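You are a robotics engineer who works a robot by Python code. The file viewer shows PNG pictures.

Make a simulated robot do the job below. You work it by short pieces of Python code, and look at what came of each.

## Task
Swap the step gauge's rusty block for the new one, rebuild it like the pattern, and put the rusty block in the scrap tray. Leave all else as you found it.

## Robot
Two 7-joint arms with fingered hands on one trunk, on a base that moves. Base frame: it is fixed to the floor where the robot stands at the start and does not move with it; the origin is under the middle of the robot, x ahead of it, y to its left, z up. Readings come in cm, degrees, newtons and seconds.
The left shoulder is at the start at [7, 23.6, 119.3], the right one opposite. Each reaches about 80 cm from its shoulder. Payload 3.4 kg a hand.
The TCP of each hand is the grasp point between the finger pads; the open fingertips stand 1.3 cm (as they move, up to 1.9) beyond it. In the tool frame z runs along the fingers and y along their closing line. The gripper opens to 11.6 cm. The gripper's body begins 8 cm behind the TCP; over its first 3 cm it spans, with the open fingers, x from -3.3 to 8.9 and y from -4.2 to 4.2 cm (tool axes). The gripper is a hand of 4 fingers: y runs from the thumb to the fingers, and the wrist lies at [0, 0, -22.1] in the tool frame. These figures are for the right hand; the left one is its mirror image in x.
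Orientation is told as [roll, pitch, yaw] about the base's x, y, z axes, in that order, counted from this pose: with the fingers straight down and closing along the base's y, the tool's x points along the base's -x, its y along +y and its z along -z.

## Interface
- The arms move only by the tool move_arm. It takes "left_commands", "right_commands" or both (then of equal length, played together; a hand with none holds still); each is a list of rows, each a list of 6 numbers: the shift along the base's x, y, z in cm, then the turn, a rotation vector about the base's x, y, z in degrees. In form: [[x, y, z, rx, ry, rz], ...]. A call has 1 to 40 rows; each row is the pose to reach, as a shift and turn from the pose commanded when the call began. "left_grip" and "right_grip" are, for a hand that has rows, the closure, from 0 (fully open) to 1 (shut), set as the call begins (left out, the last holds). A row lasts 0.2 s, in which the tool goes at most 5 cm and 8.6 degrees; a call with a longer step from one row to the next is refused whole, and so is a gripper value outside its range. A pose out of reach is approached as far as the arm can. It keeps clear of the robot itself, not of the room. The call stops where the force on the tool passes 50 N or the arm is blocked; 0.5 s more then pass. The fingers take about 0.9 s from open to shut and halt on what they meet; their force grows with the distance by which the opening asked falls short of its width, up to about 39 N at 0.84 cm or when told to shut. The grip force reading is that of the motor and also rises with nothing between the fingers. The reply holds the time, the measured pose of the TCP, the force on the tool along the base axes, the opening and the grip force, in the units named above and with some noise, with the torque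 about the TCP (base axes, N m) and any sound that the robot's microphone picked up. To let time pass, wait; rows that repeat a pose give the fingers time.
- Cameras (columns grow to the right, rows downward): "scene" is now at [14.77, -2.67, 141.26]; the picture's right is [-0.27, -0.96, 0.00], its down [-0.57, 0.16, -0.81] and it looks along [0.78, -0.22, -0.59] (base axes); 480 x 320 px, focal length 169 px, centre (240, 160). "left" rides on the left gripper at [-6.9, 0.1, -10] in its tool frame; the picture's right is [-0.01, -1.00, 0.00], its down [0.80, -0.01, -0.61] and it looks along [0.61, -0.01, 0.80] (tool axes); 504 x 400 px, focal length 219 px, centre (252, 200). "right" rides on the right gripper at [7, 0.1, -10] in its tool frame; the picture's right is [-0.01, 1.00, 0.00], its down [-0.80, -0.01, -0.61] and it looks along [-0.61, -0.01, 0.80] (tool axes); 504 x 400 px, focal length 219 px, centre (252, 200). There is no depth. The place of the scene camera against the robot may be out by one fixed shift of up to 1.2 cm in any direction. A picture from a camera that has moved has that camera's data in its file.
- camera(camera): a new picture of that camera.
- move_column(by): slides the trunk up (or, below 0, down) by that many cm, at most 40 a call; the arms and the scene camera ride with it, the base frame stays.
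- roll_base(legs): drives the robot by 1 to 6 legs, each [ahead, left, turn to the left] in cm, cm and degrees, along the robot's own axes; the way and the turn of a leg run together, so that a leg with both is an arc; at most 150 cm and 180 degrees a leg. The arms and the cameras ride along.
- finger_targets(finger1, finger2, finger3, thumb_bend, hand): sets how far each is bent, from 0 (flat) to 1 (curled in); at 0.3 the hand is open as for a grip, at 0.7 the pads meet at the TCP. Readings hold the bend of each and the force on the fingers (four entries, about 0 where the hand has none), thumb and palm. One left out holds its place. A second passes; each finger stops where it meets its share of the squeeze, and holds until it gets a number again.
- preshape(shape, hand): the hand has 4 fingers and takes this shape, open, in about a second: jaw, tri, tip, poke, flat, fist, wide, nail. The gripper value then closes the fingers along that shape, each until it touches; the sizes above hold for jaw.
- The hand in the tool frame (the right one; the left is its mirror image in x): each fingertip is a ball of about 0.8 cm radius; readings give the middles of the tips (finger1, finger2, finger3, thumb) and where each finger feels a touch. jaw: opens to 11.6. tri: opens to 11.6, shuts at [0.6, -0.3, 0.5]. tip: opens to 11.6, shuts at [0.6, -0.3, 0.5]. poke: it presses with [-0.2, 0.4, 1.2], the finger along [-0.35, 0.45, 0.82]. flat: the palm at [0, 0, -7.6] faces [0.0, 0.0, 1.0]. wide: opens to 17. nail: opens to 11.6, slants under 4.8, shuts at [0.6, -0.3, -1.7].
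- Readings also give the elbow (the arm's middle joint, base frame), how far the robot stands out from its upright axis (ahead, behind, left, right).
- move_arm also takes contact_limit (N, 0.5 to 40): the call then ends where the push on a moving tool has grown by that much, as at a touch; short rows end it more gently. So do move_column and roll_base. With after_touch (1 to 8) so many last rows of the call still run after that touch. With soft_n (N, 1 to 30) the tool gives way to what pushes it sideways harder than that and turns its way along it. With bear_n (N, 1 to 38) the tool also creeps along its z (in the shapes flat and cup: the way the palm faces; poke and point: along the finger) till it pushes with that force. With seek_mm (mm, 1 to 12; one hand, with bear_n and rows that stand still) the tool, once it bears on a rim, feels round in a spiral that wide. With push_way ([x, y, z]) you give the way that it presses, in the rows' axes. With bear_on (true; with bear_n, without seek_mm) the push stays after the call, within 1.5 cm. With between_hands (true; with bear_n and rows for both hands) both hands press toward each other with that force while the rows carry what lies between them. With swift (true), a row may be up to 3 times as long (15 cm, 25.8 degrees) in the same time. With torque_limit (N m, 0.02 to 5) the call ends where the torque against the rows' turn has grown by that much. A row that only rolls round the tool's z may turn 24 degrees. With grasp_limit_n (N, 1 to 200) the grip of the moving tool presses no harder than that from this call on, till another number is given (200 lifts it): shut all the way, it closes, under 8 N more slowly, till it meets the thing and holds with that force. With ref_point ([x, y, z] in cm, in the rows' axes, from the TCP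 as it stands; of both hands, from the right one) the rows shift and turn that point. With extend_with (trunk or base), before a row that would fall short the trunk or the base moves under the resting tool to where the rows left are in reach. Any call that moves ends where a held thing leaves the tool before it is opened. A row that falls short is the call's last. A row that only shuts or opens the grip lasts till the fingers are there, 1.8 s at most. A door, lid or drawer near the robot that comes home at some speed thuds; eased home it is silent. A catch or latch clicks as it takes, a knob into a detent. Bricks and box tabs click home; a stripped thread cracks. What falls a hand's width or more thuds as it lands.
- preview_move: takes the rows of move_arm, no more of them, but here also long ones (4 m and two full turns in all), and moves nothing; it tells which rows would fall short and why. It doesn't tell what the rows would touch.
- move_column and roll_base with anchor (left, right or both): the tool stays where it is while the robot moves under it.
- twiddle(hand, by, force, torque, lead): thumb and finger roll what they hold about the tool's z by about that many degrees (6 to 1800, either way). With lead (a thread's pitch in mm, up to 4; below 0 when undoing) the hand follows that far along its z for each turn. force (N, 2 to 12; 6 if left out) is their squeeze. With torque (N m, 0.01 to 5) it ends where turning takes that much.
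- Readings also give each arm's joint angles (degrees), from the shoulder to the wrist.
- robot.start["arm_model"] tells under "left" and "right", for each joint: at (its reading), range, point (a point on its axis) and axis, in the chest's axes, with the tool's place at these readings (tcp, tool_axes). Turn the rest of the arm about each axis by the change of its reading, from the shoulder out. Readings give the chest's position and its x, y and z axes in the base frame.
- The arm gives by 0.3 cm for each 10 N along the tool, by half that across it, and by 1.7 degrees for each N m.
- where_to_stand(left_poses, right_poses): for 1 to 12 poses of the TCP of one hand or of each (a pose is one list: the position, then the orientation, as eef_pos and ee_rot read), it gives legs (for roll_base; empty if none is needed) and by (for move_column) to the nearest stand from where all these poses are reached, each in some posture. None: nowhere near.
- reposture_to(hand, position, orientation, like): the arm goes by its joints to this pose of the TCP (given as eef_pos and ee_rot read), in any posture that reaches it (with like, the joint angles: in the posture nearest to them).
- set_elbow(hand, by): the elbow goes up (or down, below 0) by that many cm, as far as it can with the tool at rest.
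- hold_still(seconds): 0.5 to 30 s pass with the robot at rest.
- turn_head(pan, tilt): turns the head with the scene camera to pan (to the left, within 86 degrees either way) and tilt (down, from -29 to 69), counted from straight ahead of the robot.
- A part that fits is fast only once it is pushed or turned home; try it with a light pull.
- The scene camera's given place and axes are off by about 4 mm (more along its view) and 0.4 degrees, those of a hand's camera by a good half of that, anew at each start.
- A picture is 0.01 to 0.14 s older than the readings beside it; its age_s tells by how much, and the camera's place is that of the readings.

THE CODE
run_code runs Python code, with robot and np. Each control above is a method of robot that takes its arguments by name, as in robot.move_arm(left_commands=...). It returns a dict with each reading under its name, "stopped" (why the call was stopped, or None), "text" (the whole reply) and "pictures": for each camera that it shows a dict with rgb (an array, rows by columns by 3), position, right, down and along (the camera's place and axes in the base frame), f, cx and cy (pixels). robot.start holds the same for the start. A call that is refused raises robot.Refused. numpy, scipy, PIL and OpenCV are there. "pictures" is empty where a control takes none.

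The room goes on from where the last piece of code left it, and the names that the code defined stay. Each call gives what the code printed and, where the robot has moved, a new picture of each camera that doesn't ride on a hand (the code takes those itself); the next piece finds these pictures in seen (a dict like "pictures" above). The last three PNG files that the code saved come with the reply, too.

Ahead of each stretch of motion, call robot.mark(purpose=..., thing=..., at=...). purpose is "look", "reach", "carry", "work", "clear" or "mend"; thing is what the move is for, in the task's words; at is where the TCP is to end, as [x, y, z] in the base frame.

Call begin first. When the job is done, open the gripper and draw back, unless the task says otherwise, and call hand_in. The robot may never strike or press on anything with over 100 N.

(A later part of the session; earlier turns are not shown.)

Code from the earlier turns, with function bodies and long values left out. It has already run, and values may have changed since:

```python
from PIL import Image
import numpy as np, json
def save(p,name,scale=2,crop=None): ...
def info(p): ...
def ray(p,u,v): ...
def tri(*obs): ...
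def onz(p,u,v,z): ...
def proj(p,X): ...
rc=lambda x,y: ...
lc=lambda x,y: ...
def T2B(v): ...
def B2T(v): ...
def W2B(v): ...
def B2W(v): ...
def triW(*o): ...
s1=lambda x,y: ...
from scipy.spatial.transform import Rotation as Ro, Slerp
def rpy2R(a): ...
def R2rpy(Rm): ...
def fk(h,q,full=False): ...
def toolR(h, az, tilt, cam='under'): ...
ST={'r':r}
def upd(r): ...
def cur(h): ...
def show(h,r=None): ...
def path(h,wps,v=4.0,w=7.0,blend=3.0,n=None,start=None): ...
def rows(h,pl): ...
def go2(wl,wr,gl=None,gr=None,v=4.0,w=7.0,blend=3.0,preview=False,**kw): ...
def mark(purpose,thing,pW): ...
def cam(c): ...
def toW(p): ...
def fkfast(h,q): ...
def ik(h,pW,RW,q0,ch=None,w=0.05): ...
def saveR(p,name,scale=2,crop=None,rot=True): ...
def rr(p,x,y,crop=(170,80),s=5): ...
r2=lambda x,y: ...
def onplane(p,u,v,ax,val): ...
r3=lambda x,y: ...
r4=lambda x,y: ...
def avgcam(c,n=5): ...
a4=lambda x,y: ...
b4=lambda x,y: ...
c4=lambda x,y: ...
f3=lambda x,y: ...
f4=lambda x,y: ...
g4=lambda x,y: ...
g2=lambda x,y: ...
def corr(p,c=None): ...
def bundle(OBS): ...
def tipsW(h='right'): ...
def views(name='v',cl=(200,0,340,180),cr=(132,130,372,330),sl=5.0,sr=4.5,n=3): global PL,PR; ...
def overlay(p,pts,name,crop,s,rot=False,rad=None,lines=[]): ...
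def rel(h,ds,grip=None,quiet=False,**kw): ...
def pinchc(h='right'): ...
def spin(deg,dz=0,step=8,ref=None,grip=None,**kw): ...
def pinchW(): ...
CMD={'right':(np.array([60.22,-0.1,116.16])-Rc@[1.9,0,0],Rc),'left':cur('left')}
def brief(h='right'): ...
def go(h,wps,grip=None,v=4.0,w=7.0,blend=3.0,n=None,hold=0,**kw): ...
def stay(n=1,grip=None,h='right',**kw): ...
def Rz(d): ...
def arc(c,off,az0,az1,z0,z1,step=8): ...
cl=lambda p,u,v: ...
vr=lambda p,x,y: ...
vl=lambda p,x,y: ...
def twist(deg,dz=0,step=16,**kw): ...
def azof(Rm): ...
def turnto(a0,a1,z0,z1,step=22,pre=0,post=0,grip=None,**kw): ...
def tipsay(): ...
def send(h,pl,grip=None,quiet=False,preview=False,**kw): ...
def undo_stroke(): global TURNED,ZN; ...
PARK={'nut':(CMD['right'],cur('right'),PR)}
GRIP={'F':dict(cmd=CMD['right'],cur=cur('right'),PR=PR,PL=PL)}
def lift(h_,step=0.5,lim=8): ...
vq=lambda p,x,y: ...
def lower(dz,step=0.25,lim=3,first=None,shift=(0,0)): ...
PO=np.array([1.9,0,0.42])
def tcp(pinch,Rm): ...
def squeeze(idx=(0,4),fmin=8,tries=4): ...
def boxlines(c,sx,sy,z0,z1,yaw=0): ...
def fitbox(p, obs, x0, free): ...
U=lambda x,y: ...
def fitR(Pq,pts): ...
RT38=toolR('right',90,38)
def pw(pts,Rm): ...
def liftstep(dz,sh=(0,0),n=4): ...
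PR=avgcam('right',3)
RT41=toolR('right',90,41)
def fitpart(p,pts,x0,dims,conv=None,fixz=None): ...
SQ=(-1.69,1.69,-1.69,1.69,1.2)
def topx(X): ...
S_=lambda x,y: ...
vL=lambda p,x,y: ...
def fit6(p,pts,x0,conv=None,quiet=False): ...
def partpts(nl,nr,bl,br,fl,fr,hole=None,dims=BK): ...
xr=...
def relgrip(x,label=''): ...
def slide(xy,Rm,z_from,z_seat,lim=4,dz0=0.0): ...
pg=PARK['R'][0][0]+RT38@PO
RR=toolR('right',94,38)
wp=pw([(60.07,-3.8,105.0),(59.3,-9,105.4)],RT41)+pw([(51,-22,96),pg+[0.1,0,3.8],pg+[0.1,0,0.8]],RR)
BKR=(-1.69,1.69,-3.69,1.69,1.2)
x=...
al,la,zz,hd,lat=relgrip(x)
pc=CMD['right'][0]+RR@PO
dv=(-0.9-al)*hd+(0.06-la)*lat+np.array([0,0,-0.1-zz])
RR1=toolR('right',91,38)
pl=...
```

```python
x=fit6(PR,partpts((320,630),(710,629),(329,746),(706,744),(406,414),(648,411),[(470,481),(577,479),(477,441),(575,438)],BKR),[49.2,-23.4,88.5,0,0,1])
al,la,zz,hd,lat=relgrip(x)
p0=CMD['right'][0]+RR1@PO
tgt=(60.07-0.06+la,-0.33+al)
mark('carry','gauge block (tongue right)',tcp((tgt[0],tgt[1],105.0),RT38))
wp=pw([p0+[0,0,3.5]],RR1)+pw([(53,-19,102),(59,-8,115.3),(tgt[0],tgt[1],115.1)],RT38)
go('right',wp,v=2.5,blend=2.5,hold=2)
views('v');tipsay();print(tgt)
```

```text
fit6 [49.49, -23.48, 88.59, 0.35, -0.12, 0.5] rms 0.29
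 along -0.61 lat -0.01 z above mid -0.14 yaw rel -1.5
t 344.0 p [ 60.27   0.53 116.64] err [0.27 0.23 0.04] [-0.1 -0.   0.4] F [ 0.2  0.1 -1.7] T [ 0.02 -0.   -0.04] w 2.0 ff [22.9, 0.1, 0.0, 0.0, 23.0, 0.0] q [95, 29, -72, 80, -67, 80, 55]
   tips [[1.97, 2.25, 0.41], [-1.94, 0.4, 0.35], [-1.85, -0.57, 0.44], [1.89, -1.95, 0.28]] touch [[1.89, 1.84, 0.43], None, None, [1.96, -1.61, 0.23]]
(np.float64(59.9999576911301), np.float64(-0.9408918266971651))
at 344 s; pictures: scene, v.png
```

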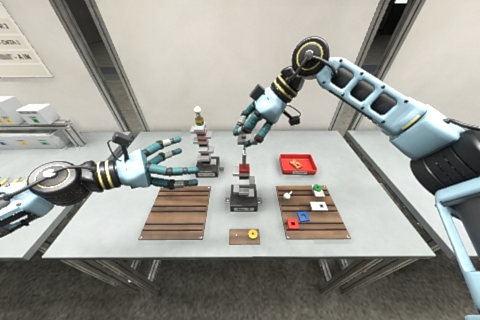

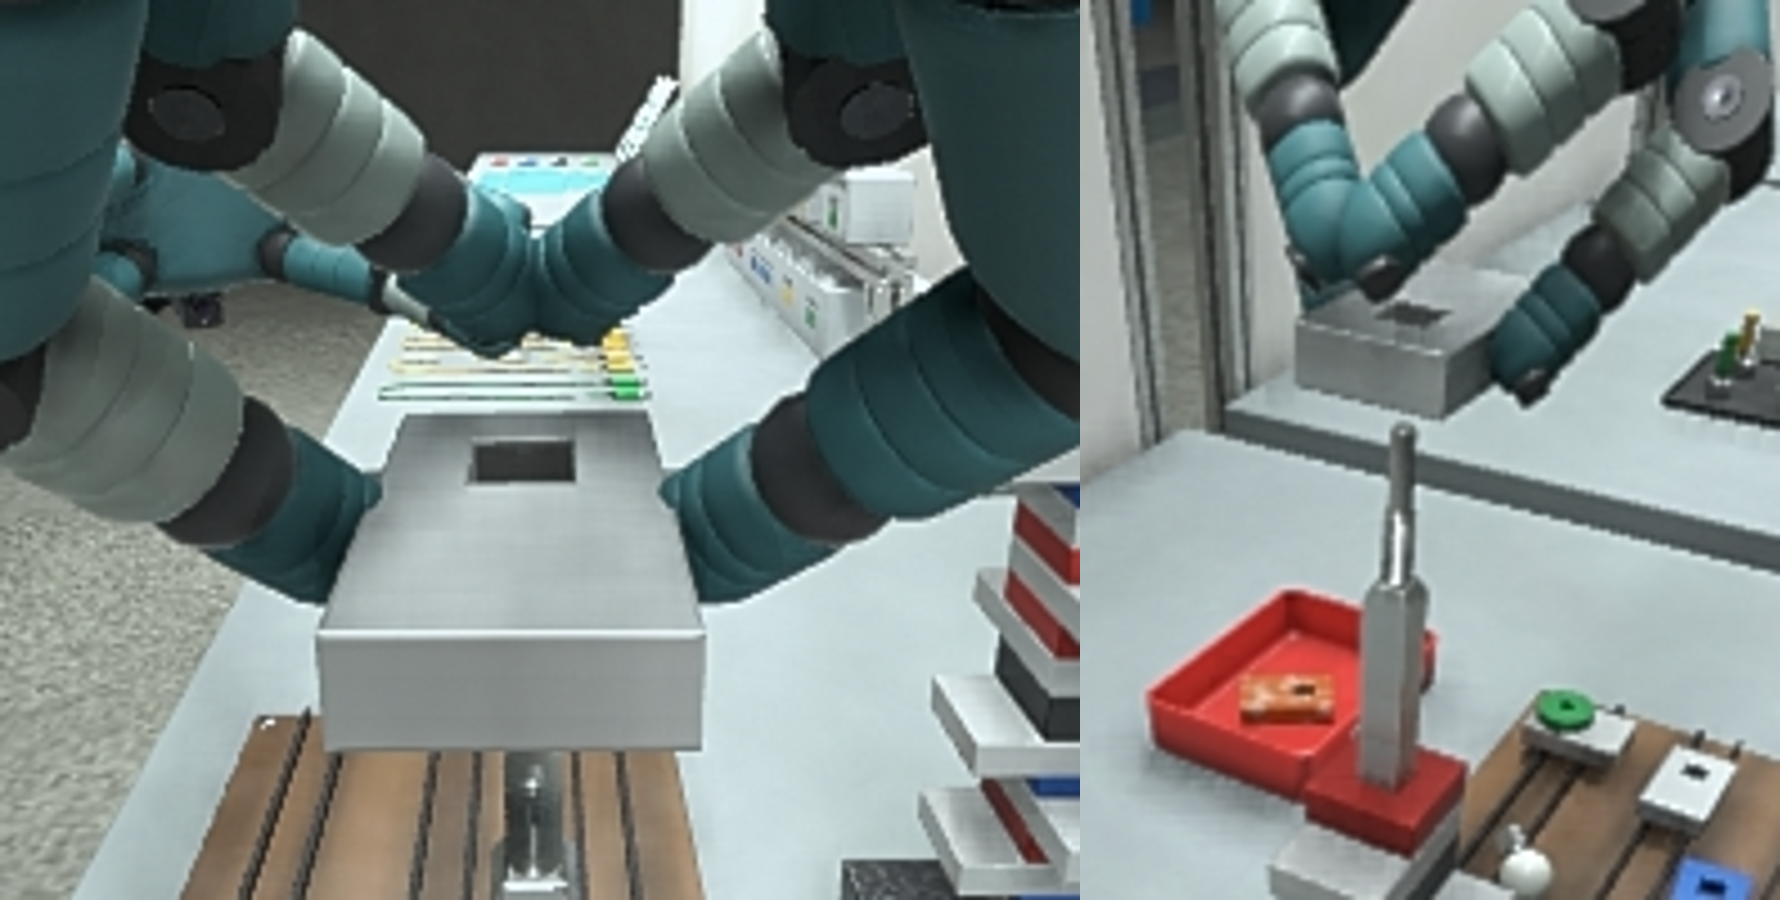

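```python
g=GRIP['rusty']['up']
f0=onplane(corr(g),504-248,400-352,2,109.9);OFF=f0[:2]-xr[:2];print('feature',f0,'offset',OFF)
x=fit6(PR,partpts((317,634),(705,634),(326,749),(702,750),(405,414),(647,411),[(469,483),(577,482),(476,441),(574,439)],BKR),[60.1,0,115.7,0,0,0])
f=onplane(*vr(PR,535,887),2,109.9);print('post',f[:2]-OFF,'hole',x[:2],'move',f[:2]-OFF-x[:2])
for nm,gg,uv in [('r2up',GRIP['r2']['up'],None)]:
    pass
saveR(PR,'a.png',scale=6,crop=(190,260,310,400))
```

```text
feature [ 60.11  -0.29 109.9 ] offset [-0.02585838 -0.23071583]
  fit6 [60.01, 0.2, 115.82, 0.71, -0.3, -0.88] rms 0.25
post [ 6.01458584e+01 -4.92841654e-02] hole [60.01055423  0.20052991] move [ 0.13530415 -0.24981407]
at 344 s; pictures: a.png
```

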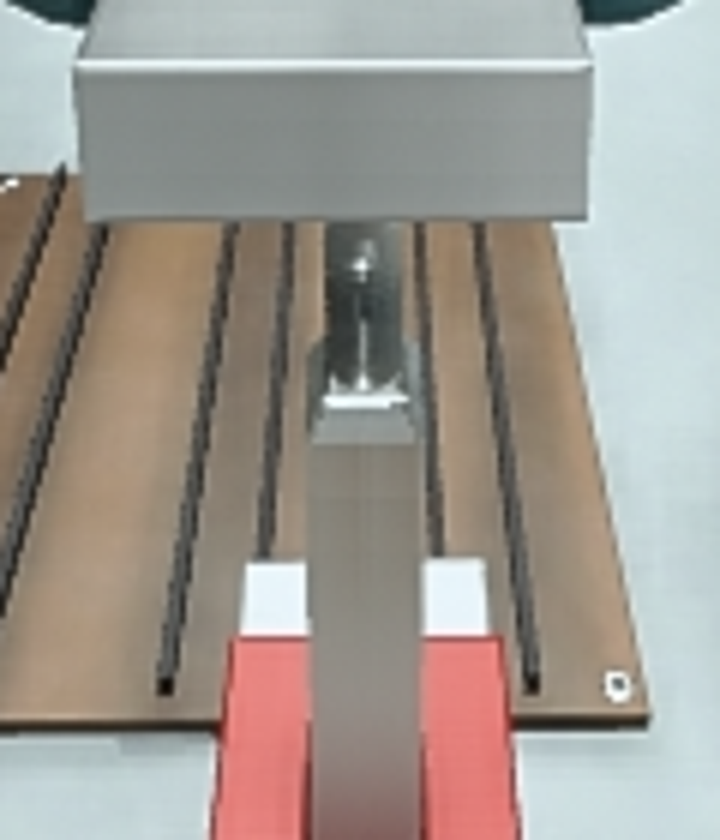

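```python
pc=CMD['right'][0]+RT38@PO;xy=pc[:2]+[0.12,-0.2];print(xy)
Rq=toolR('right',90.5,38)
r=slide(xy,Rq,115.1,104.9)
views('v');tipsay();print(pinchW())
```

```text
[60.11995769 -1.14089183]
t 349.7 p [ 60.13   0.44 106.42] err [ 0.02  0.34 -0.  ] [-0.1  0.1 -0. ] F [0.1 0.3 1.1] T [-0.    0.03 -0.02] w 1.99 ff [24.9, 0.0, 0.0, 0.0, 24.8, 0.1] q [85, 32, -76, 87, -72, 71, 51]
  >> stopped in row 21 (right hand): the force on the tool changed by as much as was asked; the commanded pose now lies on the row's line, as far along as the tool got []
   tips [[1.97, 2.25, 0.41], [-1.94, 0.4, 0.35], [-1.85, -0.57, 0.44], [1.89, -2.1, 0.29]] touch [[1.95, 1.82, 0.39], None, None, [2.0, -1.58, 0.28]]
[ 60.065  -0.875 104.96 ]
at 350 s; pictures: scene, v.png
```

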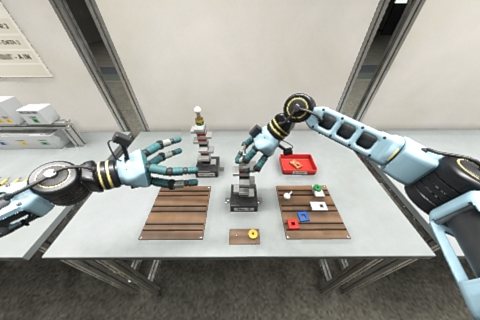

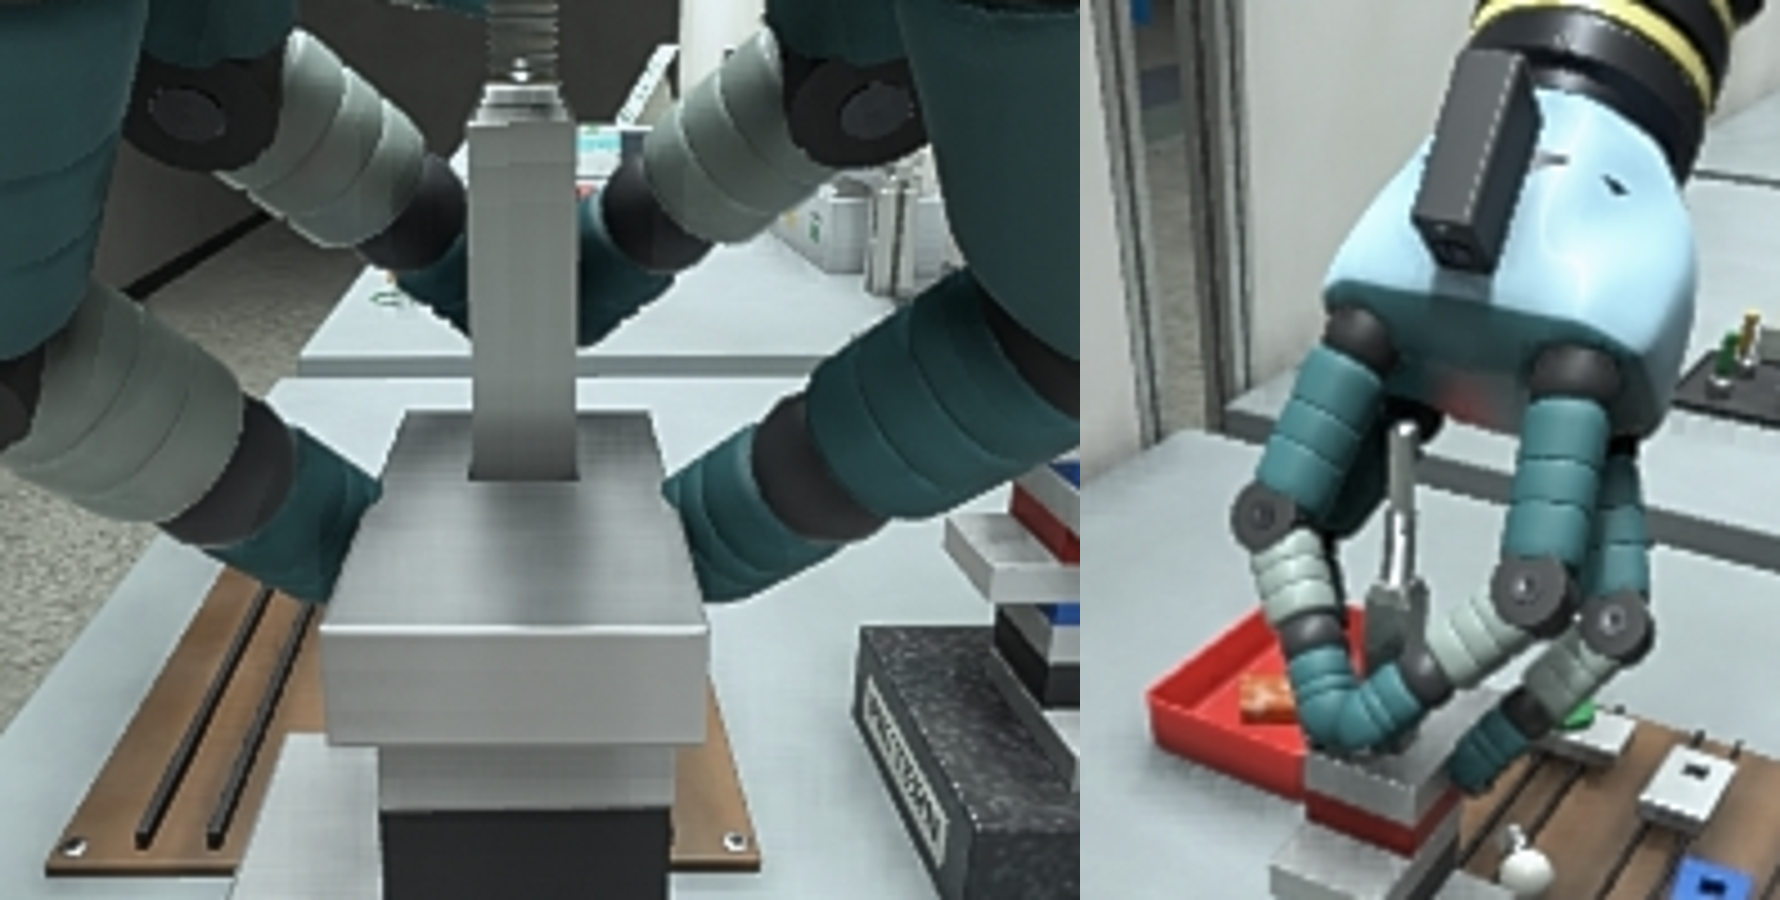

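```python
p0=CMD['right'][0]+Rq@PO
mark('clear','gauge block (tongue right)',tcp((60,-6,106.8),RT38))
stay(2,grip=0.62,quiet=True)
pg=PARK['r1'][0][0]+RT38@PO;print(pg)
mark('reach','red spacer',tcp(pg,RT38))
wp=pw([(60.1,-4.5,106.6),(58.8,-10,106.8),(51,-16,97),pg+[0,0,3.5],pg+[0.05,0,0.15]],RT38)
go('right',wp,v=3.6,blend=2.0,hold=1)
views('v',cl=(260,110,390,230),sl=6);tipsay()
```

```text
[ 49.3    -16.6     87.8125]
t 354.0 p [ 49.26 -15.22  89.44] err [-0.09  0.14 -0.02] [0.1 0.5 0.2] F [ 0.3 -0.3  0.2] T [-0.04 -0.    0.03] w 4.33 ff [0.0, 0.1, 0.0, 0.0, 0.0, 0.0] q [59, 69, -79, 113, -74, 54, 31]
   tips [[1.81, 2.97, 0.47], [-1.91, 3.08, 0.49], [-1.91, -3.01, 0.45], [1.89, -3.08, 0.59]] touch None
at 354 s; pictures: scene, v.png
```

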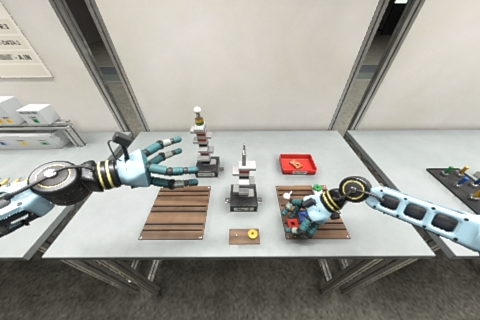

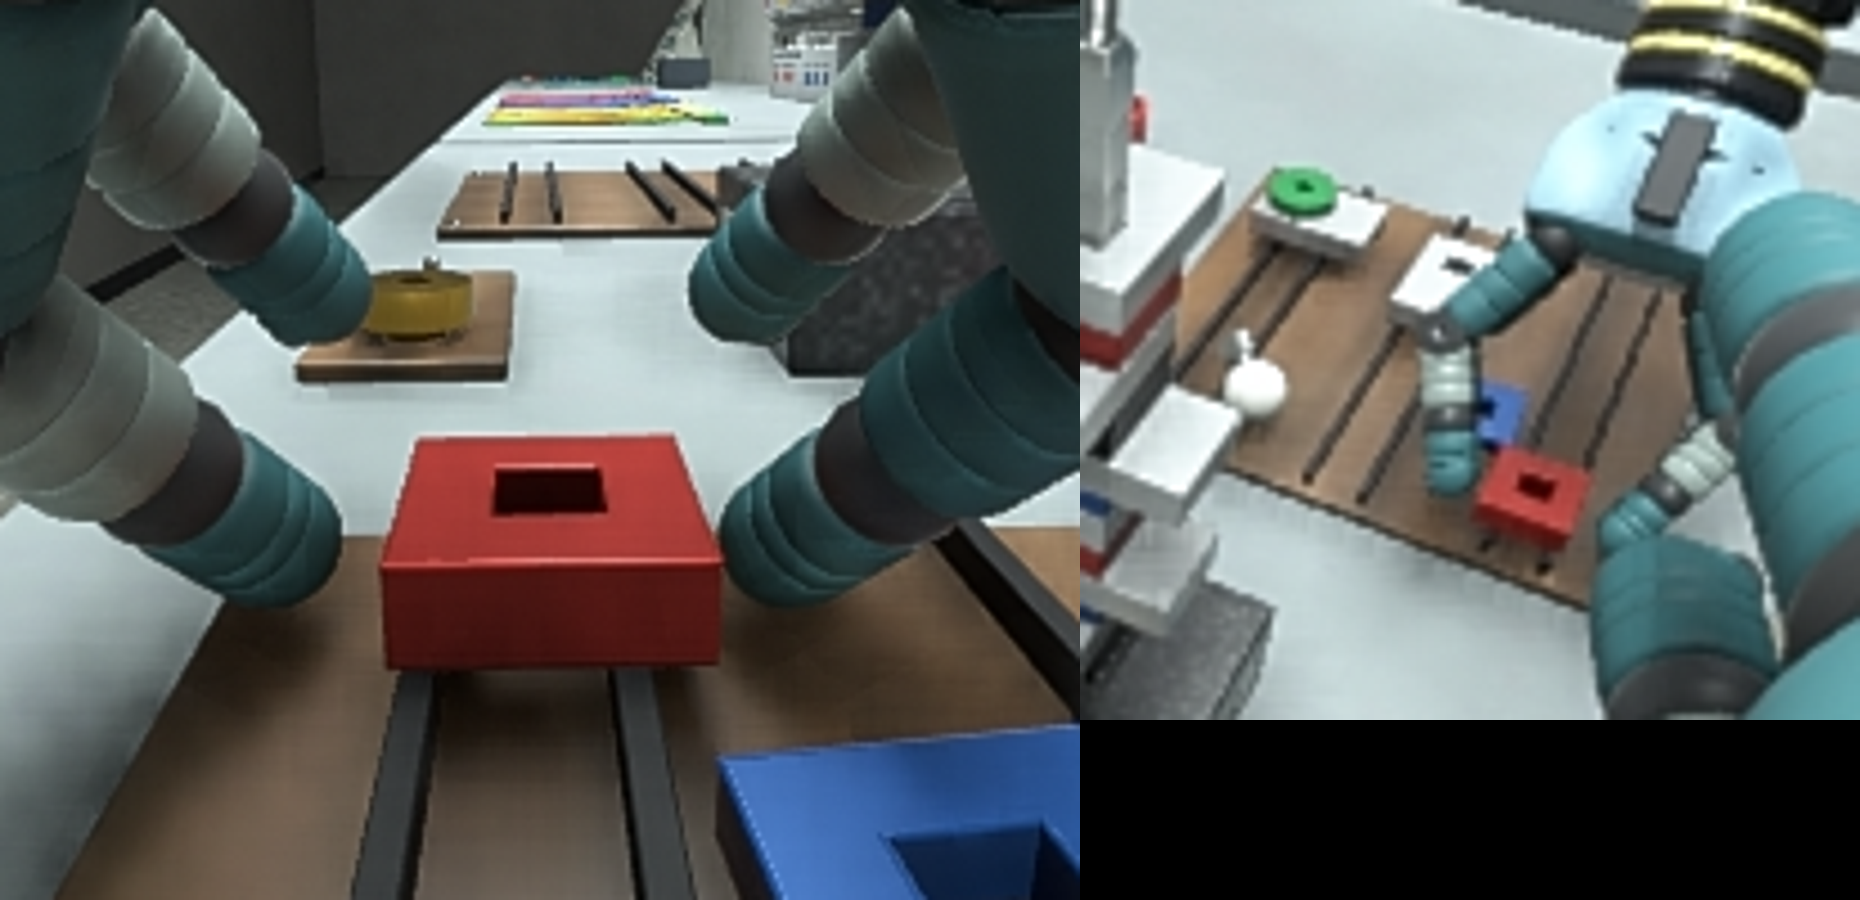

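```python
rr=robot.camera(camera='right');pc_=rr['pictures']['right']
if 'right_eef_pos' in rr:
    Rt=rpy2R(rr['right_ee_rot']);MT=Rt.T@(np.array(pc_['position'])-np.array(rr['right_eef_pos']));MR=Rt.T@np.c_[pc_['right'],pc_['down'],pc_['along']]
    print(MT,MR)
else: print(rr.keys())
x=fit6(PR,partpts((381,567),(724,561),(386,670),(720,664),(417,437),(674,434),[(491,516),(607,512),(496,468),(599,465)],SQ),[49.4,-16.4,88.5,0,0,0])
al,la,zz,hd,lat=relgrip(x)
saveR(PR,'r.png',scale=3)
```

```text
dict_keys(['stopped', 'text', 'taken', 'pictures'])
  fit6 [49.33, -16.35, 88.53, 0.42, 0.14, 0.49] rms 0.29
 along -0.10 lat -0.08 z above mid 0.01 yaw rel -0.3
at 354 s; pictures: r.png
```

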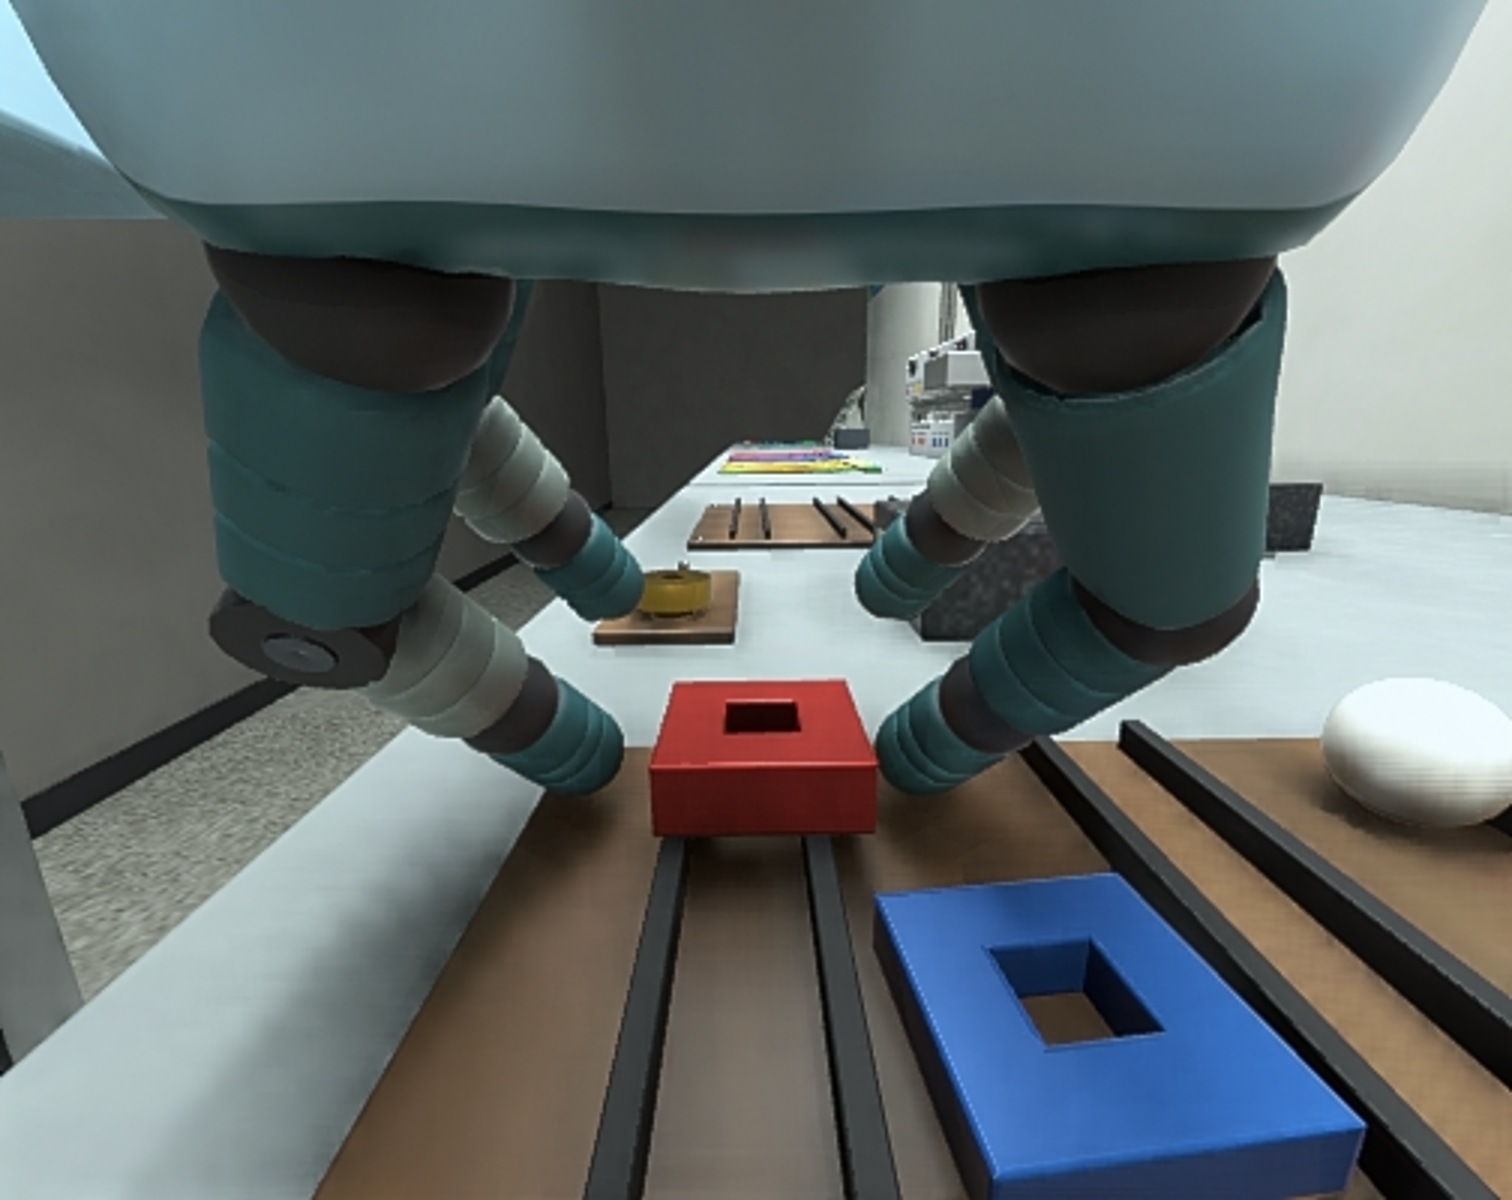

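```python
U3=lambda x,y:(504-x/3,400-y/3)
def fitblue(h):
    P=[((-1.69,1.69,0),(874,897)),((1.69,1.69,0),(1117,872)),((1.69,-1.69,0),(1367,1127)),((-1.69,-1.69,0),(995,1178)),((-1.69,1.69,-h),(874,950)),
       ((-.65,.65,0),(986,947)),((.65,.65,0),(1094,936)),((.65,-.65,0),(1167,1034)),((-.65,-.65,0),(1045,1050)),((.65,.65,-h),(1085,992))]
    return fit6(PR,P,[52.7,-21,87.3,0,0,7],conv=U3)
for h in (0.6,0.7,0.8): xb=fitblue(h)
BLUE=xb.copy();PBLUE=dict(PR)
print('rails',[onplane(corr(PR),*U3(*uv),2,87.33) for uv in [(1035,738),(1050,738),(1490,1195),(1400,1130),(803,842),(830,842),(865,1195),(900,1195)]])
Ms=[];Rs=[]
for k,g in GRIP.items():
    p,Rm=g['cur'];q=g['PR'];Ms.append(Rm.T@(q['position']-p));Rs.append(Rm.T@np.c_[q['right'],q['down'],q['along']])
print(np.round(Ms,2));MT=np.array([7,0.1,-10.0]);MR=Ro.from_matrix(np.array(Rs)).mean().as_matrix();print(np.round(MR,4),np.mean(Ms,0))
def toolof(P_):
    Rm=np.c_[P_['right'],P_['down'],P_['along']]@MR.T;return P_['position']-Rm@MT,Rm
def relgrip(x,label='',h=1.2,P_=None):
    p,Rm=toolof(P_ or PR);hd=Rz(x[-1])@[0,1,0];lat=Rz(x[-1])@[1,0,0];d=p+Rm@PO-x[:3]
    az=np.degrees(np.arctan2(Rm[1,2],Rm[0,2]))
    print(label,'along %.2f lat %.2f z above mid %.2f yaw rel %.1f'%(d@hd,d@lat,d[2]+h/2,x[-1]+90-az));return d@hd,d@lat,d[2]+h/2,hd,lat
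al,la,zz,hd,lat=relgrip(x)
```

```text
fit6 [52.6, -21.04, 87.39, -1.59, -0.62, 6.04] rms 1.27
  fit6 [52.61, -21.03, 87.39, -0.78, -0.54, 6.02] rms 0.78
  fit6 [52.62, -21.01, 87.39, 0.08, -0.51, 5.98] rms 0.45
rails [array([ 54.77, -14.95,  87.33]), array([ 55.06, -14.96,  87.33]), array([ 55.02, -23.01,  87.33]), array([ 54.79, -22.5 ,  87.33]), array([ 49.91, -18.24,  87.33]), array([ 50.32, -18.25,  87.33]), array([ 50.06, -22.94,  87.33]), array([ 50.34, -22.94,  87.33])]
[[ 6.700e+00  1.300e-01 -9.810e+00]
 [ 6.880e+00  1.500e-01 -9.820e+00]
 [ 6.950e+00 -1.000e-02 -9.860e+00]
 [ 6.910e+00 -9.000e-02 -1.002e+01]
 [ 6.980e+00  9.000e-02 -9.970e+00]
 [ 6.950e+00  3.000e-02 -9.830e+00]
 [ 7.040e+00  1.100e-01 -9.850e+00]]
[[-8.500e-03 -7.953e-01 -6.061e-01]
 [ 1.000e+00 -6.500e-03 -5.400e-03]
 [ 4.000e-04 -6.061e-01  7.954e-01]] [ 6.91467472  0.05948692 -9.87915327]
 along 0.07 lat -0.14 z above mid -0.10 yaw rel -0.5
at 354 s; pictures: none, as the robot has not moved
```

```python
MT=np.array([6.95,0.07,-9.92]);al,la,zz,hd,lat=relgrip(x)
p0=CMD['right'][0];dv=(0.05-al)*hd+(0.06-la)*lat+np.array([0,0,-0.08-zz]);print(dv)
send('right',[(p0+dv,RT38)]*5,grip=1,grasp_limit_n=20,quiet=True)
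ok=squeeze(fmin=15);brief()
views('v',cl=(260,110,390,230),sl=6)
if ok:
    p0=CMD['right'][0]+RT38@PO
    mark('carry','red spacer',tcp((60.07,-0.27,106.2),RT38))
    wp=pw([p0+[0,0,3.5],(52.5,-14.5,102),(58.5,-7,115.2),(60.07,-0.27,115.0)],RT38)
    go('right',wp,v=2.7,blend=2.5,hold=2)
    views('v');tipsay()
```

```text
along -0.02 lat -0.17 z above mid -0.07 yaw rel -0.5
[ 0.22849459  0.07043546 -0.00744973]
t 356.6 p [ 49.41 -15.25  89.35] err [-0.17  0.04 -0.11] [0.  0.3 0.1] F [-0.   0.2 -0. ] T [ 0.   -0.01 -0.02] w 2.04 ff [19.5, 0.1, 0.0, 0.0, 19.4, 0.1] q [59, 68, -79, 112, -74, 54, 31]
t 360.6 p [ 60.2    1.15 116.41] err [ 0.13  0.18 -0.09] [-0.2  0.4  0.3] F [0.6 0.2 0.3] T [-0.02  0.03 -0.01] w 2.04 ff [19.4, 0.1, 0.1, 0.1, 19.4, 0.0] q [94, 27, -71, 80, -68, 80, 55]
   tips [[1.88, 2.26, 0.39], [-1.9, 0.58, 0.34], [-1.9, -0.58, 0.32], [1.9, -2.07, 0.43]] touch [[1.94, 1.77, 0.45], None, None, [1.96, -1.66, 0.4]]
at 361 s; pictures: scene, v.png
```

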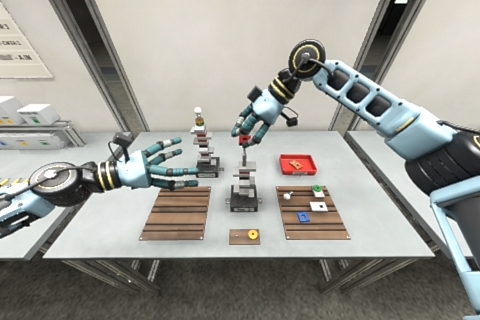

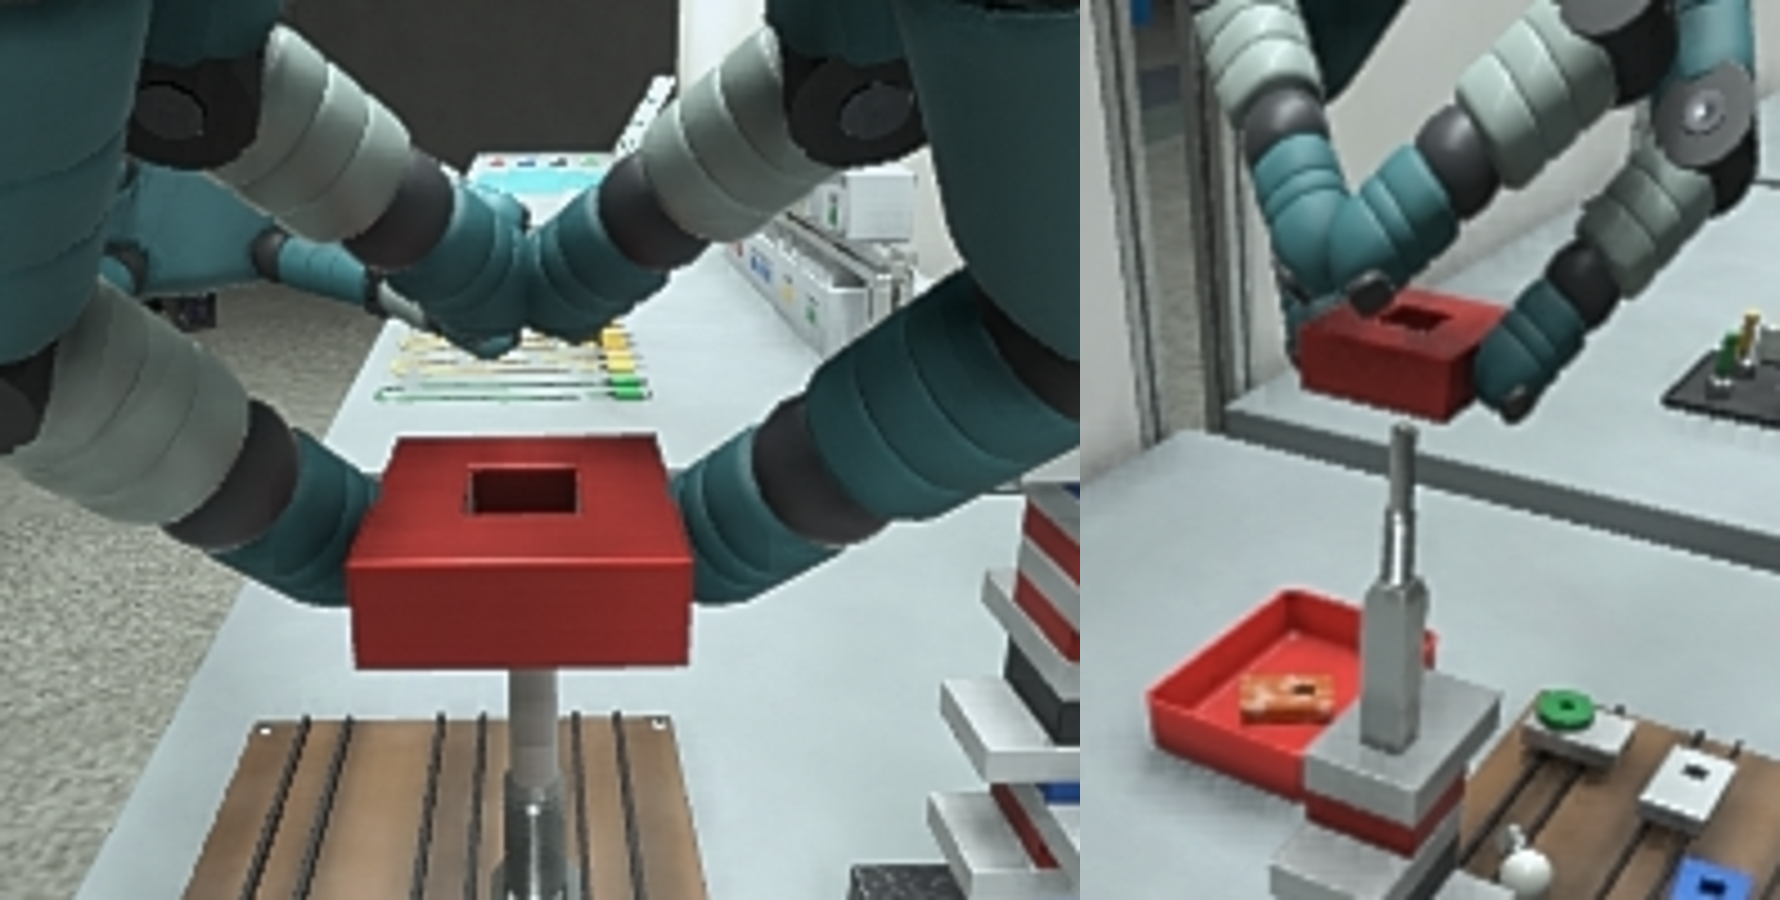

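```python
x=fit6(PR,partpts((347,565),(694,560),(355,669),(690,664),(399,437),(656,434),[(464,516),(580,514),(470,468),(576,465)],SQ),[60.1,0,115.7,0,0,0])
def brightline(P_,guess_xy=(60.12,-0.29)):
    u=proj(corr(P_),[guess_xy[0],guess_xy[1],109.9]);a=P_['rgb'].mean(2)
    i,j=int(u[1]),int(u[0]);w=a[i-7:i+8,j-6:j+7].mean(1);k=int(np.argmax(w));
    kk=np.arange(max(k-1,0),min(k+2,len(w)));ww=w[kk]-w.min();vv=i-7+(kk*ww**2).sum()/(ww**2).sum()+0.5
    row=a[i-7+k,j-12:j+13];m=row>(row.max()+np.median(row[[0,1,2,-1,-2,-3]]))/2;uu=j-12+np.where(m)[0].mean()+0.5
    return onplane(corr(P_),uu,vv,2,109.9),(504-uu,400-vv)
f,uv=brightline(PR);print(f,uv,brightline(GRIP['rusty']['up']))
mv=f[:2]-OFF-x[:2];print('move',mv)
saveR(PR,'a.png',scale=6,crop=(190,260,310,400))
```

```text
fit6 [60.01, -0.12, 115.64, -0.23, -0.45, -0.62] rms 0.3
[ 60.08  -0.33 109.9 ] (np.float64(251.0), np.float64(332.52927937030546)) (array([ 60.11,  -0.29, 109.9 ]), (np.float64(248.0), np.float64(351.91710318496644)))
move [0.09207117 0.01917565]
at 361 s; pictures: a.png
```

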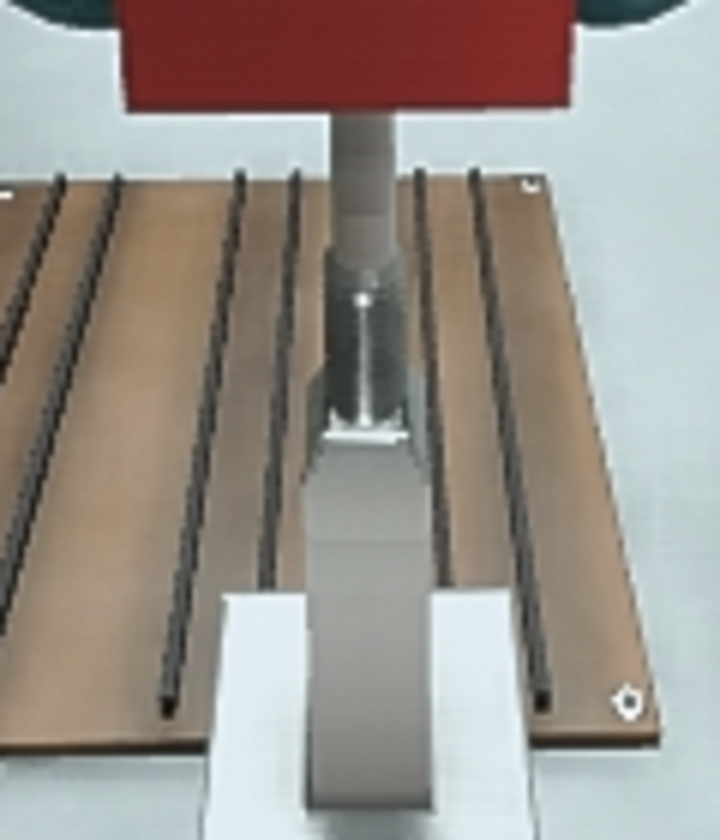

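```python
pc=CMD['right'][0]+RT38@PO;xy=pc[:2]+[0.07,0.0]
r=slide(xy,RT38,115.0,106.1)
views('v');tipsay();print(pinchW())
B0=dict(PBLUE)
a=Image.fromarray(PL['rgb'].astype(np.uint8)).crop((270,125,370,215)).resize((1000,900),Image.BICUBIC);a.save('l.png')
sc=avgcam('scene',4);Image.fromarray(sc['rgb'].astype(np.uint8)).crop((270,175,360,245)).resize((1080,840),Image.BICUBIC).save('s.png')
```

```text
t 365.8 p [ 60.14   1.25 107.67] err [-0.    0.28 -0.  ] [-0.1  0.4  0.2] F [0.  0.2 1.3] T [ 0.01 -0.01 -0.02] w 2.05 ff [21.0, 0.0, 0.0, 0.0, 20.5, 0.0] q [85, 31, -74, 86, -73, 72, 53]
  >> stopped in row 19 (right hand): the force on the tool changed by as much as was asked; the commanded pose now lies on the row's line, as far along as the tool got []
   tips [[1.89, 2.17, 0.37], [-1.9, 0.58, 0.34], [-1.9, -0.58, 0.32], [1.9, -2.07, 0.43]] touch [[1.82, 1.71, 0.4], None, None, [1.89, -1.69, 0.4]]
[ 6.0080e+01 -5.0000e-03  1.0619e+02]
at 366 s; pictures: scene, v.png, l.png, s.png
```

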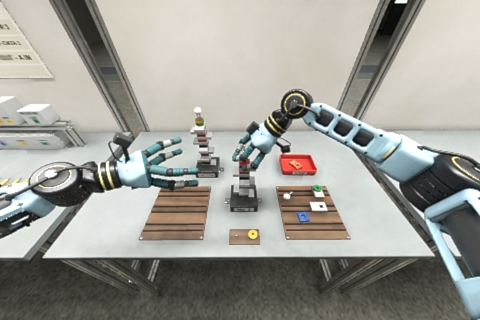

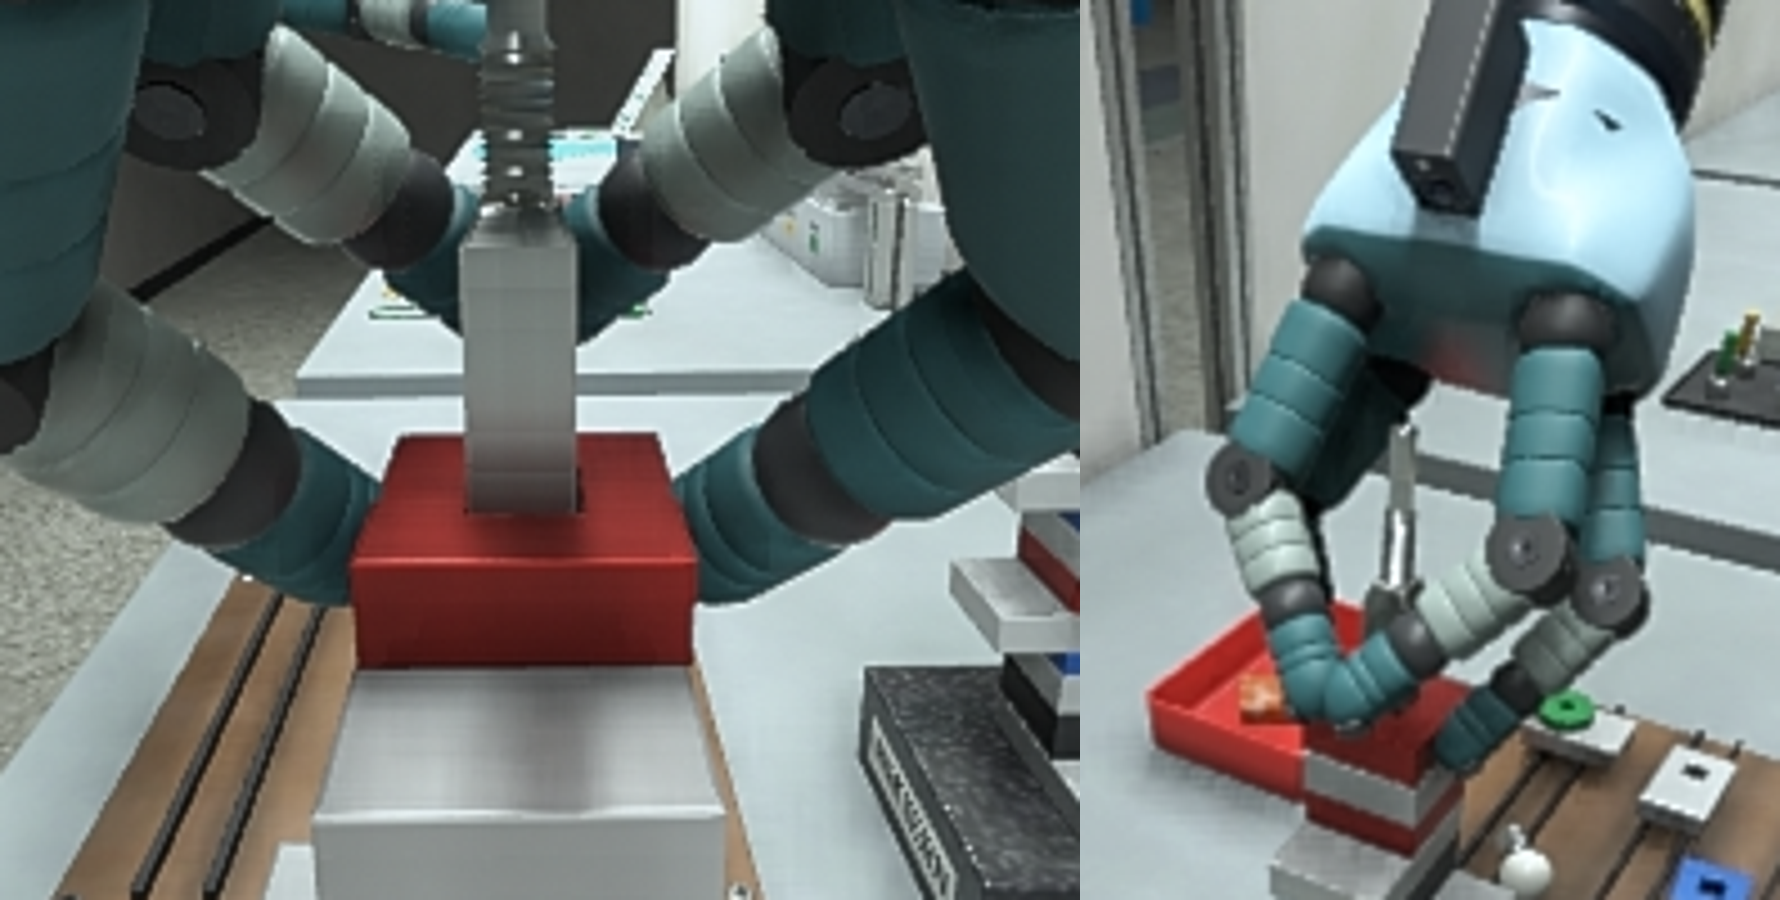

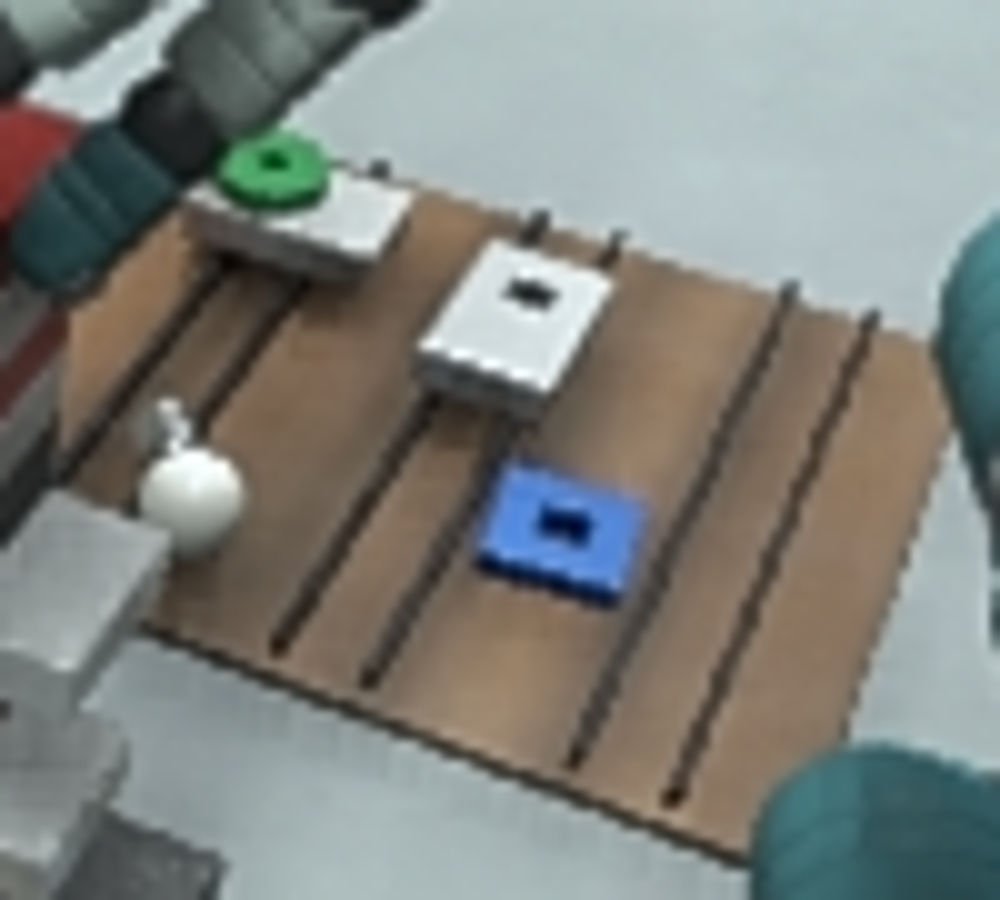

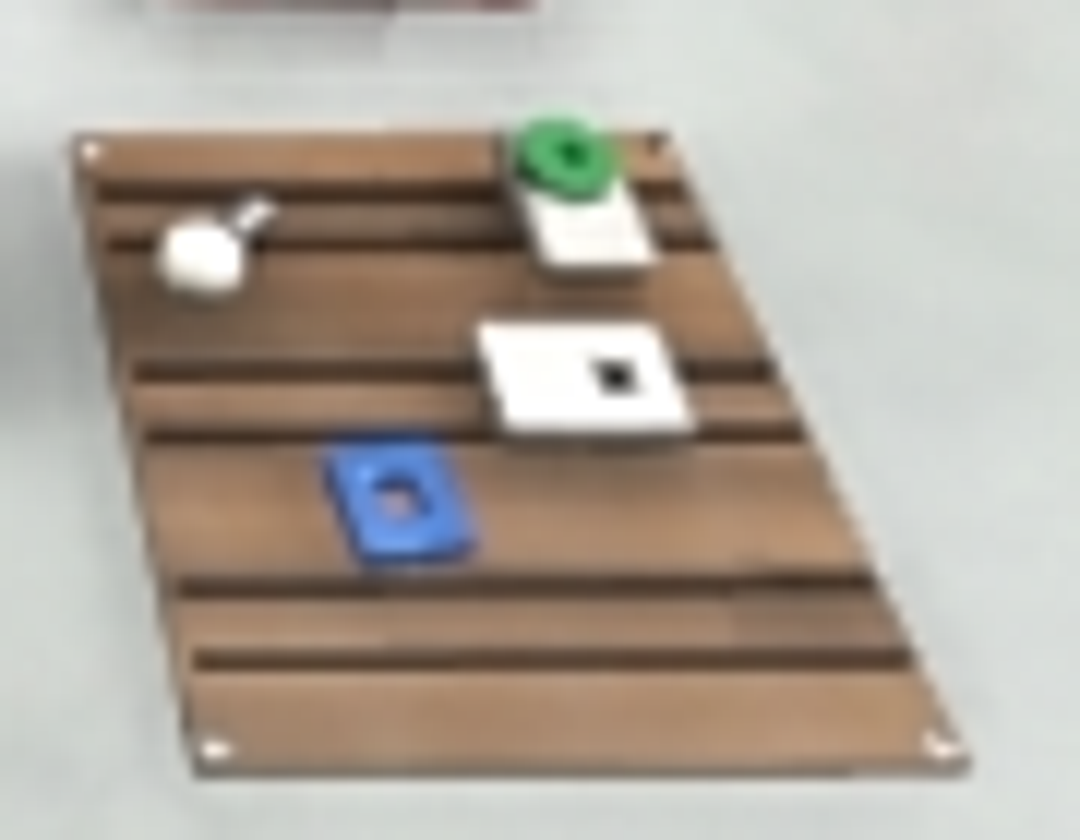

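```python
vl2=lambda x,y:(corr(PL),270+x/10,125+y/10)
cs=[onplane(*vl2(*uv),2,88.53) for uv in [(492,237),(614,268),(547,392),(418,346)]];print(cs,np.mean(cs,0))
print('blue',np.mean([onplane(*vl2(*uv),2,87.39) for uv in [(508,462),(647,495),(622,588),(477,553)]],0),BLUE)
print('F',[onplane(*vl2(*uv),2,88.53) for uv in [(412,190),(372,258),(190,198)]])
for tl in (41,36,32):
    R0t=toolR('right',0,tl);Rh=toolR('right',45,38)
    LP=np.array([56.3,-27.3,87.95])
    wA=pw([(60.1,-4,107.7),(59.5,-9,107.6)],RT38)+[(tcp((57.5,-21,99),Rh),Rh)]+pw([LP+[0,0,4.5],LP+[0,0,1]],R0t)
    wB=pw([LP,LP+[0,0,4],(56,-17,103),(58.5,-6,115.3),(60.1,0.8,115.2),(60.1,0.8,107.4)],R0t)
    print(tl,go('right',wA+wB,v=6,w=12,preview=True))
    q=ST['r']['right_joint angles']
    for p_,R_ in path('right',wA+wB,v=10,w=20,start=CMD['right']):
        q,e,el=ik('right',p_,R_,q)
        if tl==36:print(np.round(p_,1),q,e,el)
```

```text
[array([ 57.86, -29.95,  88.53]), array([ 54.6 , -30.26,  88.53]), array([ 54.53, -24.23,  88.53]), array([ 57.95, -24.36,  88.53])] [ 56.235 -27.2    88.53 ]
blue [ 52.825  -21.0425  87.39  ] [ 5.26194093e+01 -2.10108253e+01  8.73897370e+01  8.38772985e-02
 -5.05329845e-01  5.97806604e+00]
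F [array([ 60.48, -30.97,  88.53]), array([ 60.31, -27.37,  88.53]), array([ 65.62, -27.46,  88.53])]
every row is in reach
41 True
every row is in reach
36 True
[ 60.   -3.3 108.9] [92, 38, -82, 87, -64, 70, 48] 0.0 [38, -38, 121]
[ 59.3 -10.3 107.4] [87, 52, -79, 98, -68, 69, 53] 0.0 [34, -43, 120]
[ 58.8 -15.3 103.9] [77, 64, -72, 111, -81, 61, 71] 0.0 [29, -47, 117]
[ 58.4 -20.  100.5] [64, 73, -66, 120, -97, 55, 90] 0.01 [25, -49, 116]
[ 58.  -23.1  97.8] [50, 75, -56, 125, -115, 57, 115] 0.01 [23, -49, 115]
[ 57.7 -26.   95.1] [26, 69, -35, 128, -133, 68, 133] 0.02 [22, -48, 111]
[ 57.6 -27.3  91.1] [15, 62, -29, 126, -145, 71, 138] 0.02 [21, -47, 107]
[ 57.5 -23.5  97.5] [43, 65, -49, 130, -136, 80, 148] 0.02 [26, -47, 111]
[ 57.4 -17.3 104.2] [77, 57, -73, 129, -125, 87, 160] 0.02 [32, -45, 117]
[ 58.6 -11.2 110.9] [103, 43, -86, 120, -111, 88, 167] 0.02 [37, -40, 125]
[ 60.1  -4.8 116.5] [117, 28, -93, 105, -99, 85, 168] 0.02 [38, -34, 132]
[ 61.4   0.8 113.4] [110, 17, -92, 97, -105, 86, 171] 0.02 [41, -29, 129]
[ 61.4   0.8 108.9] [98, 17, -87, 100, -117, 89, 172] 0.02 [42, -29, 124]
every row is in reach
32 True
at 366 s; pictures: scene
```

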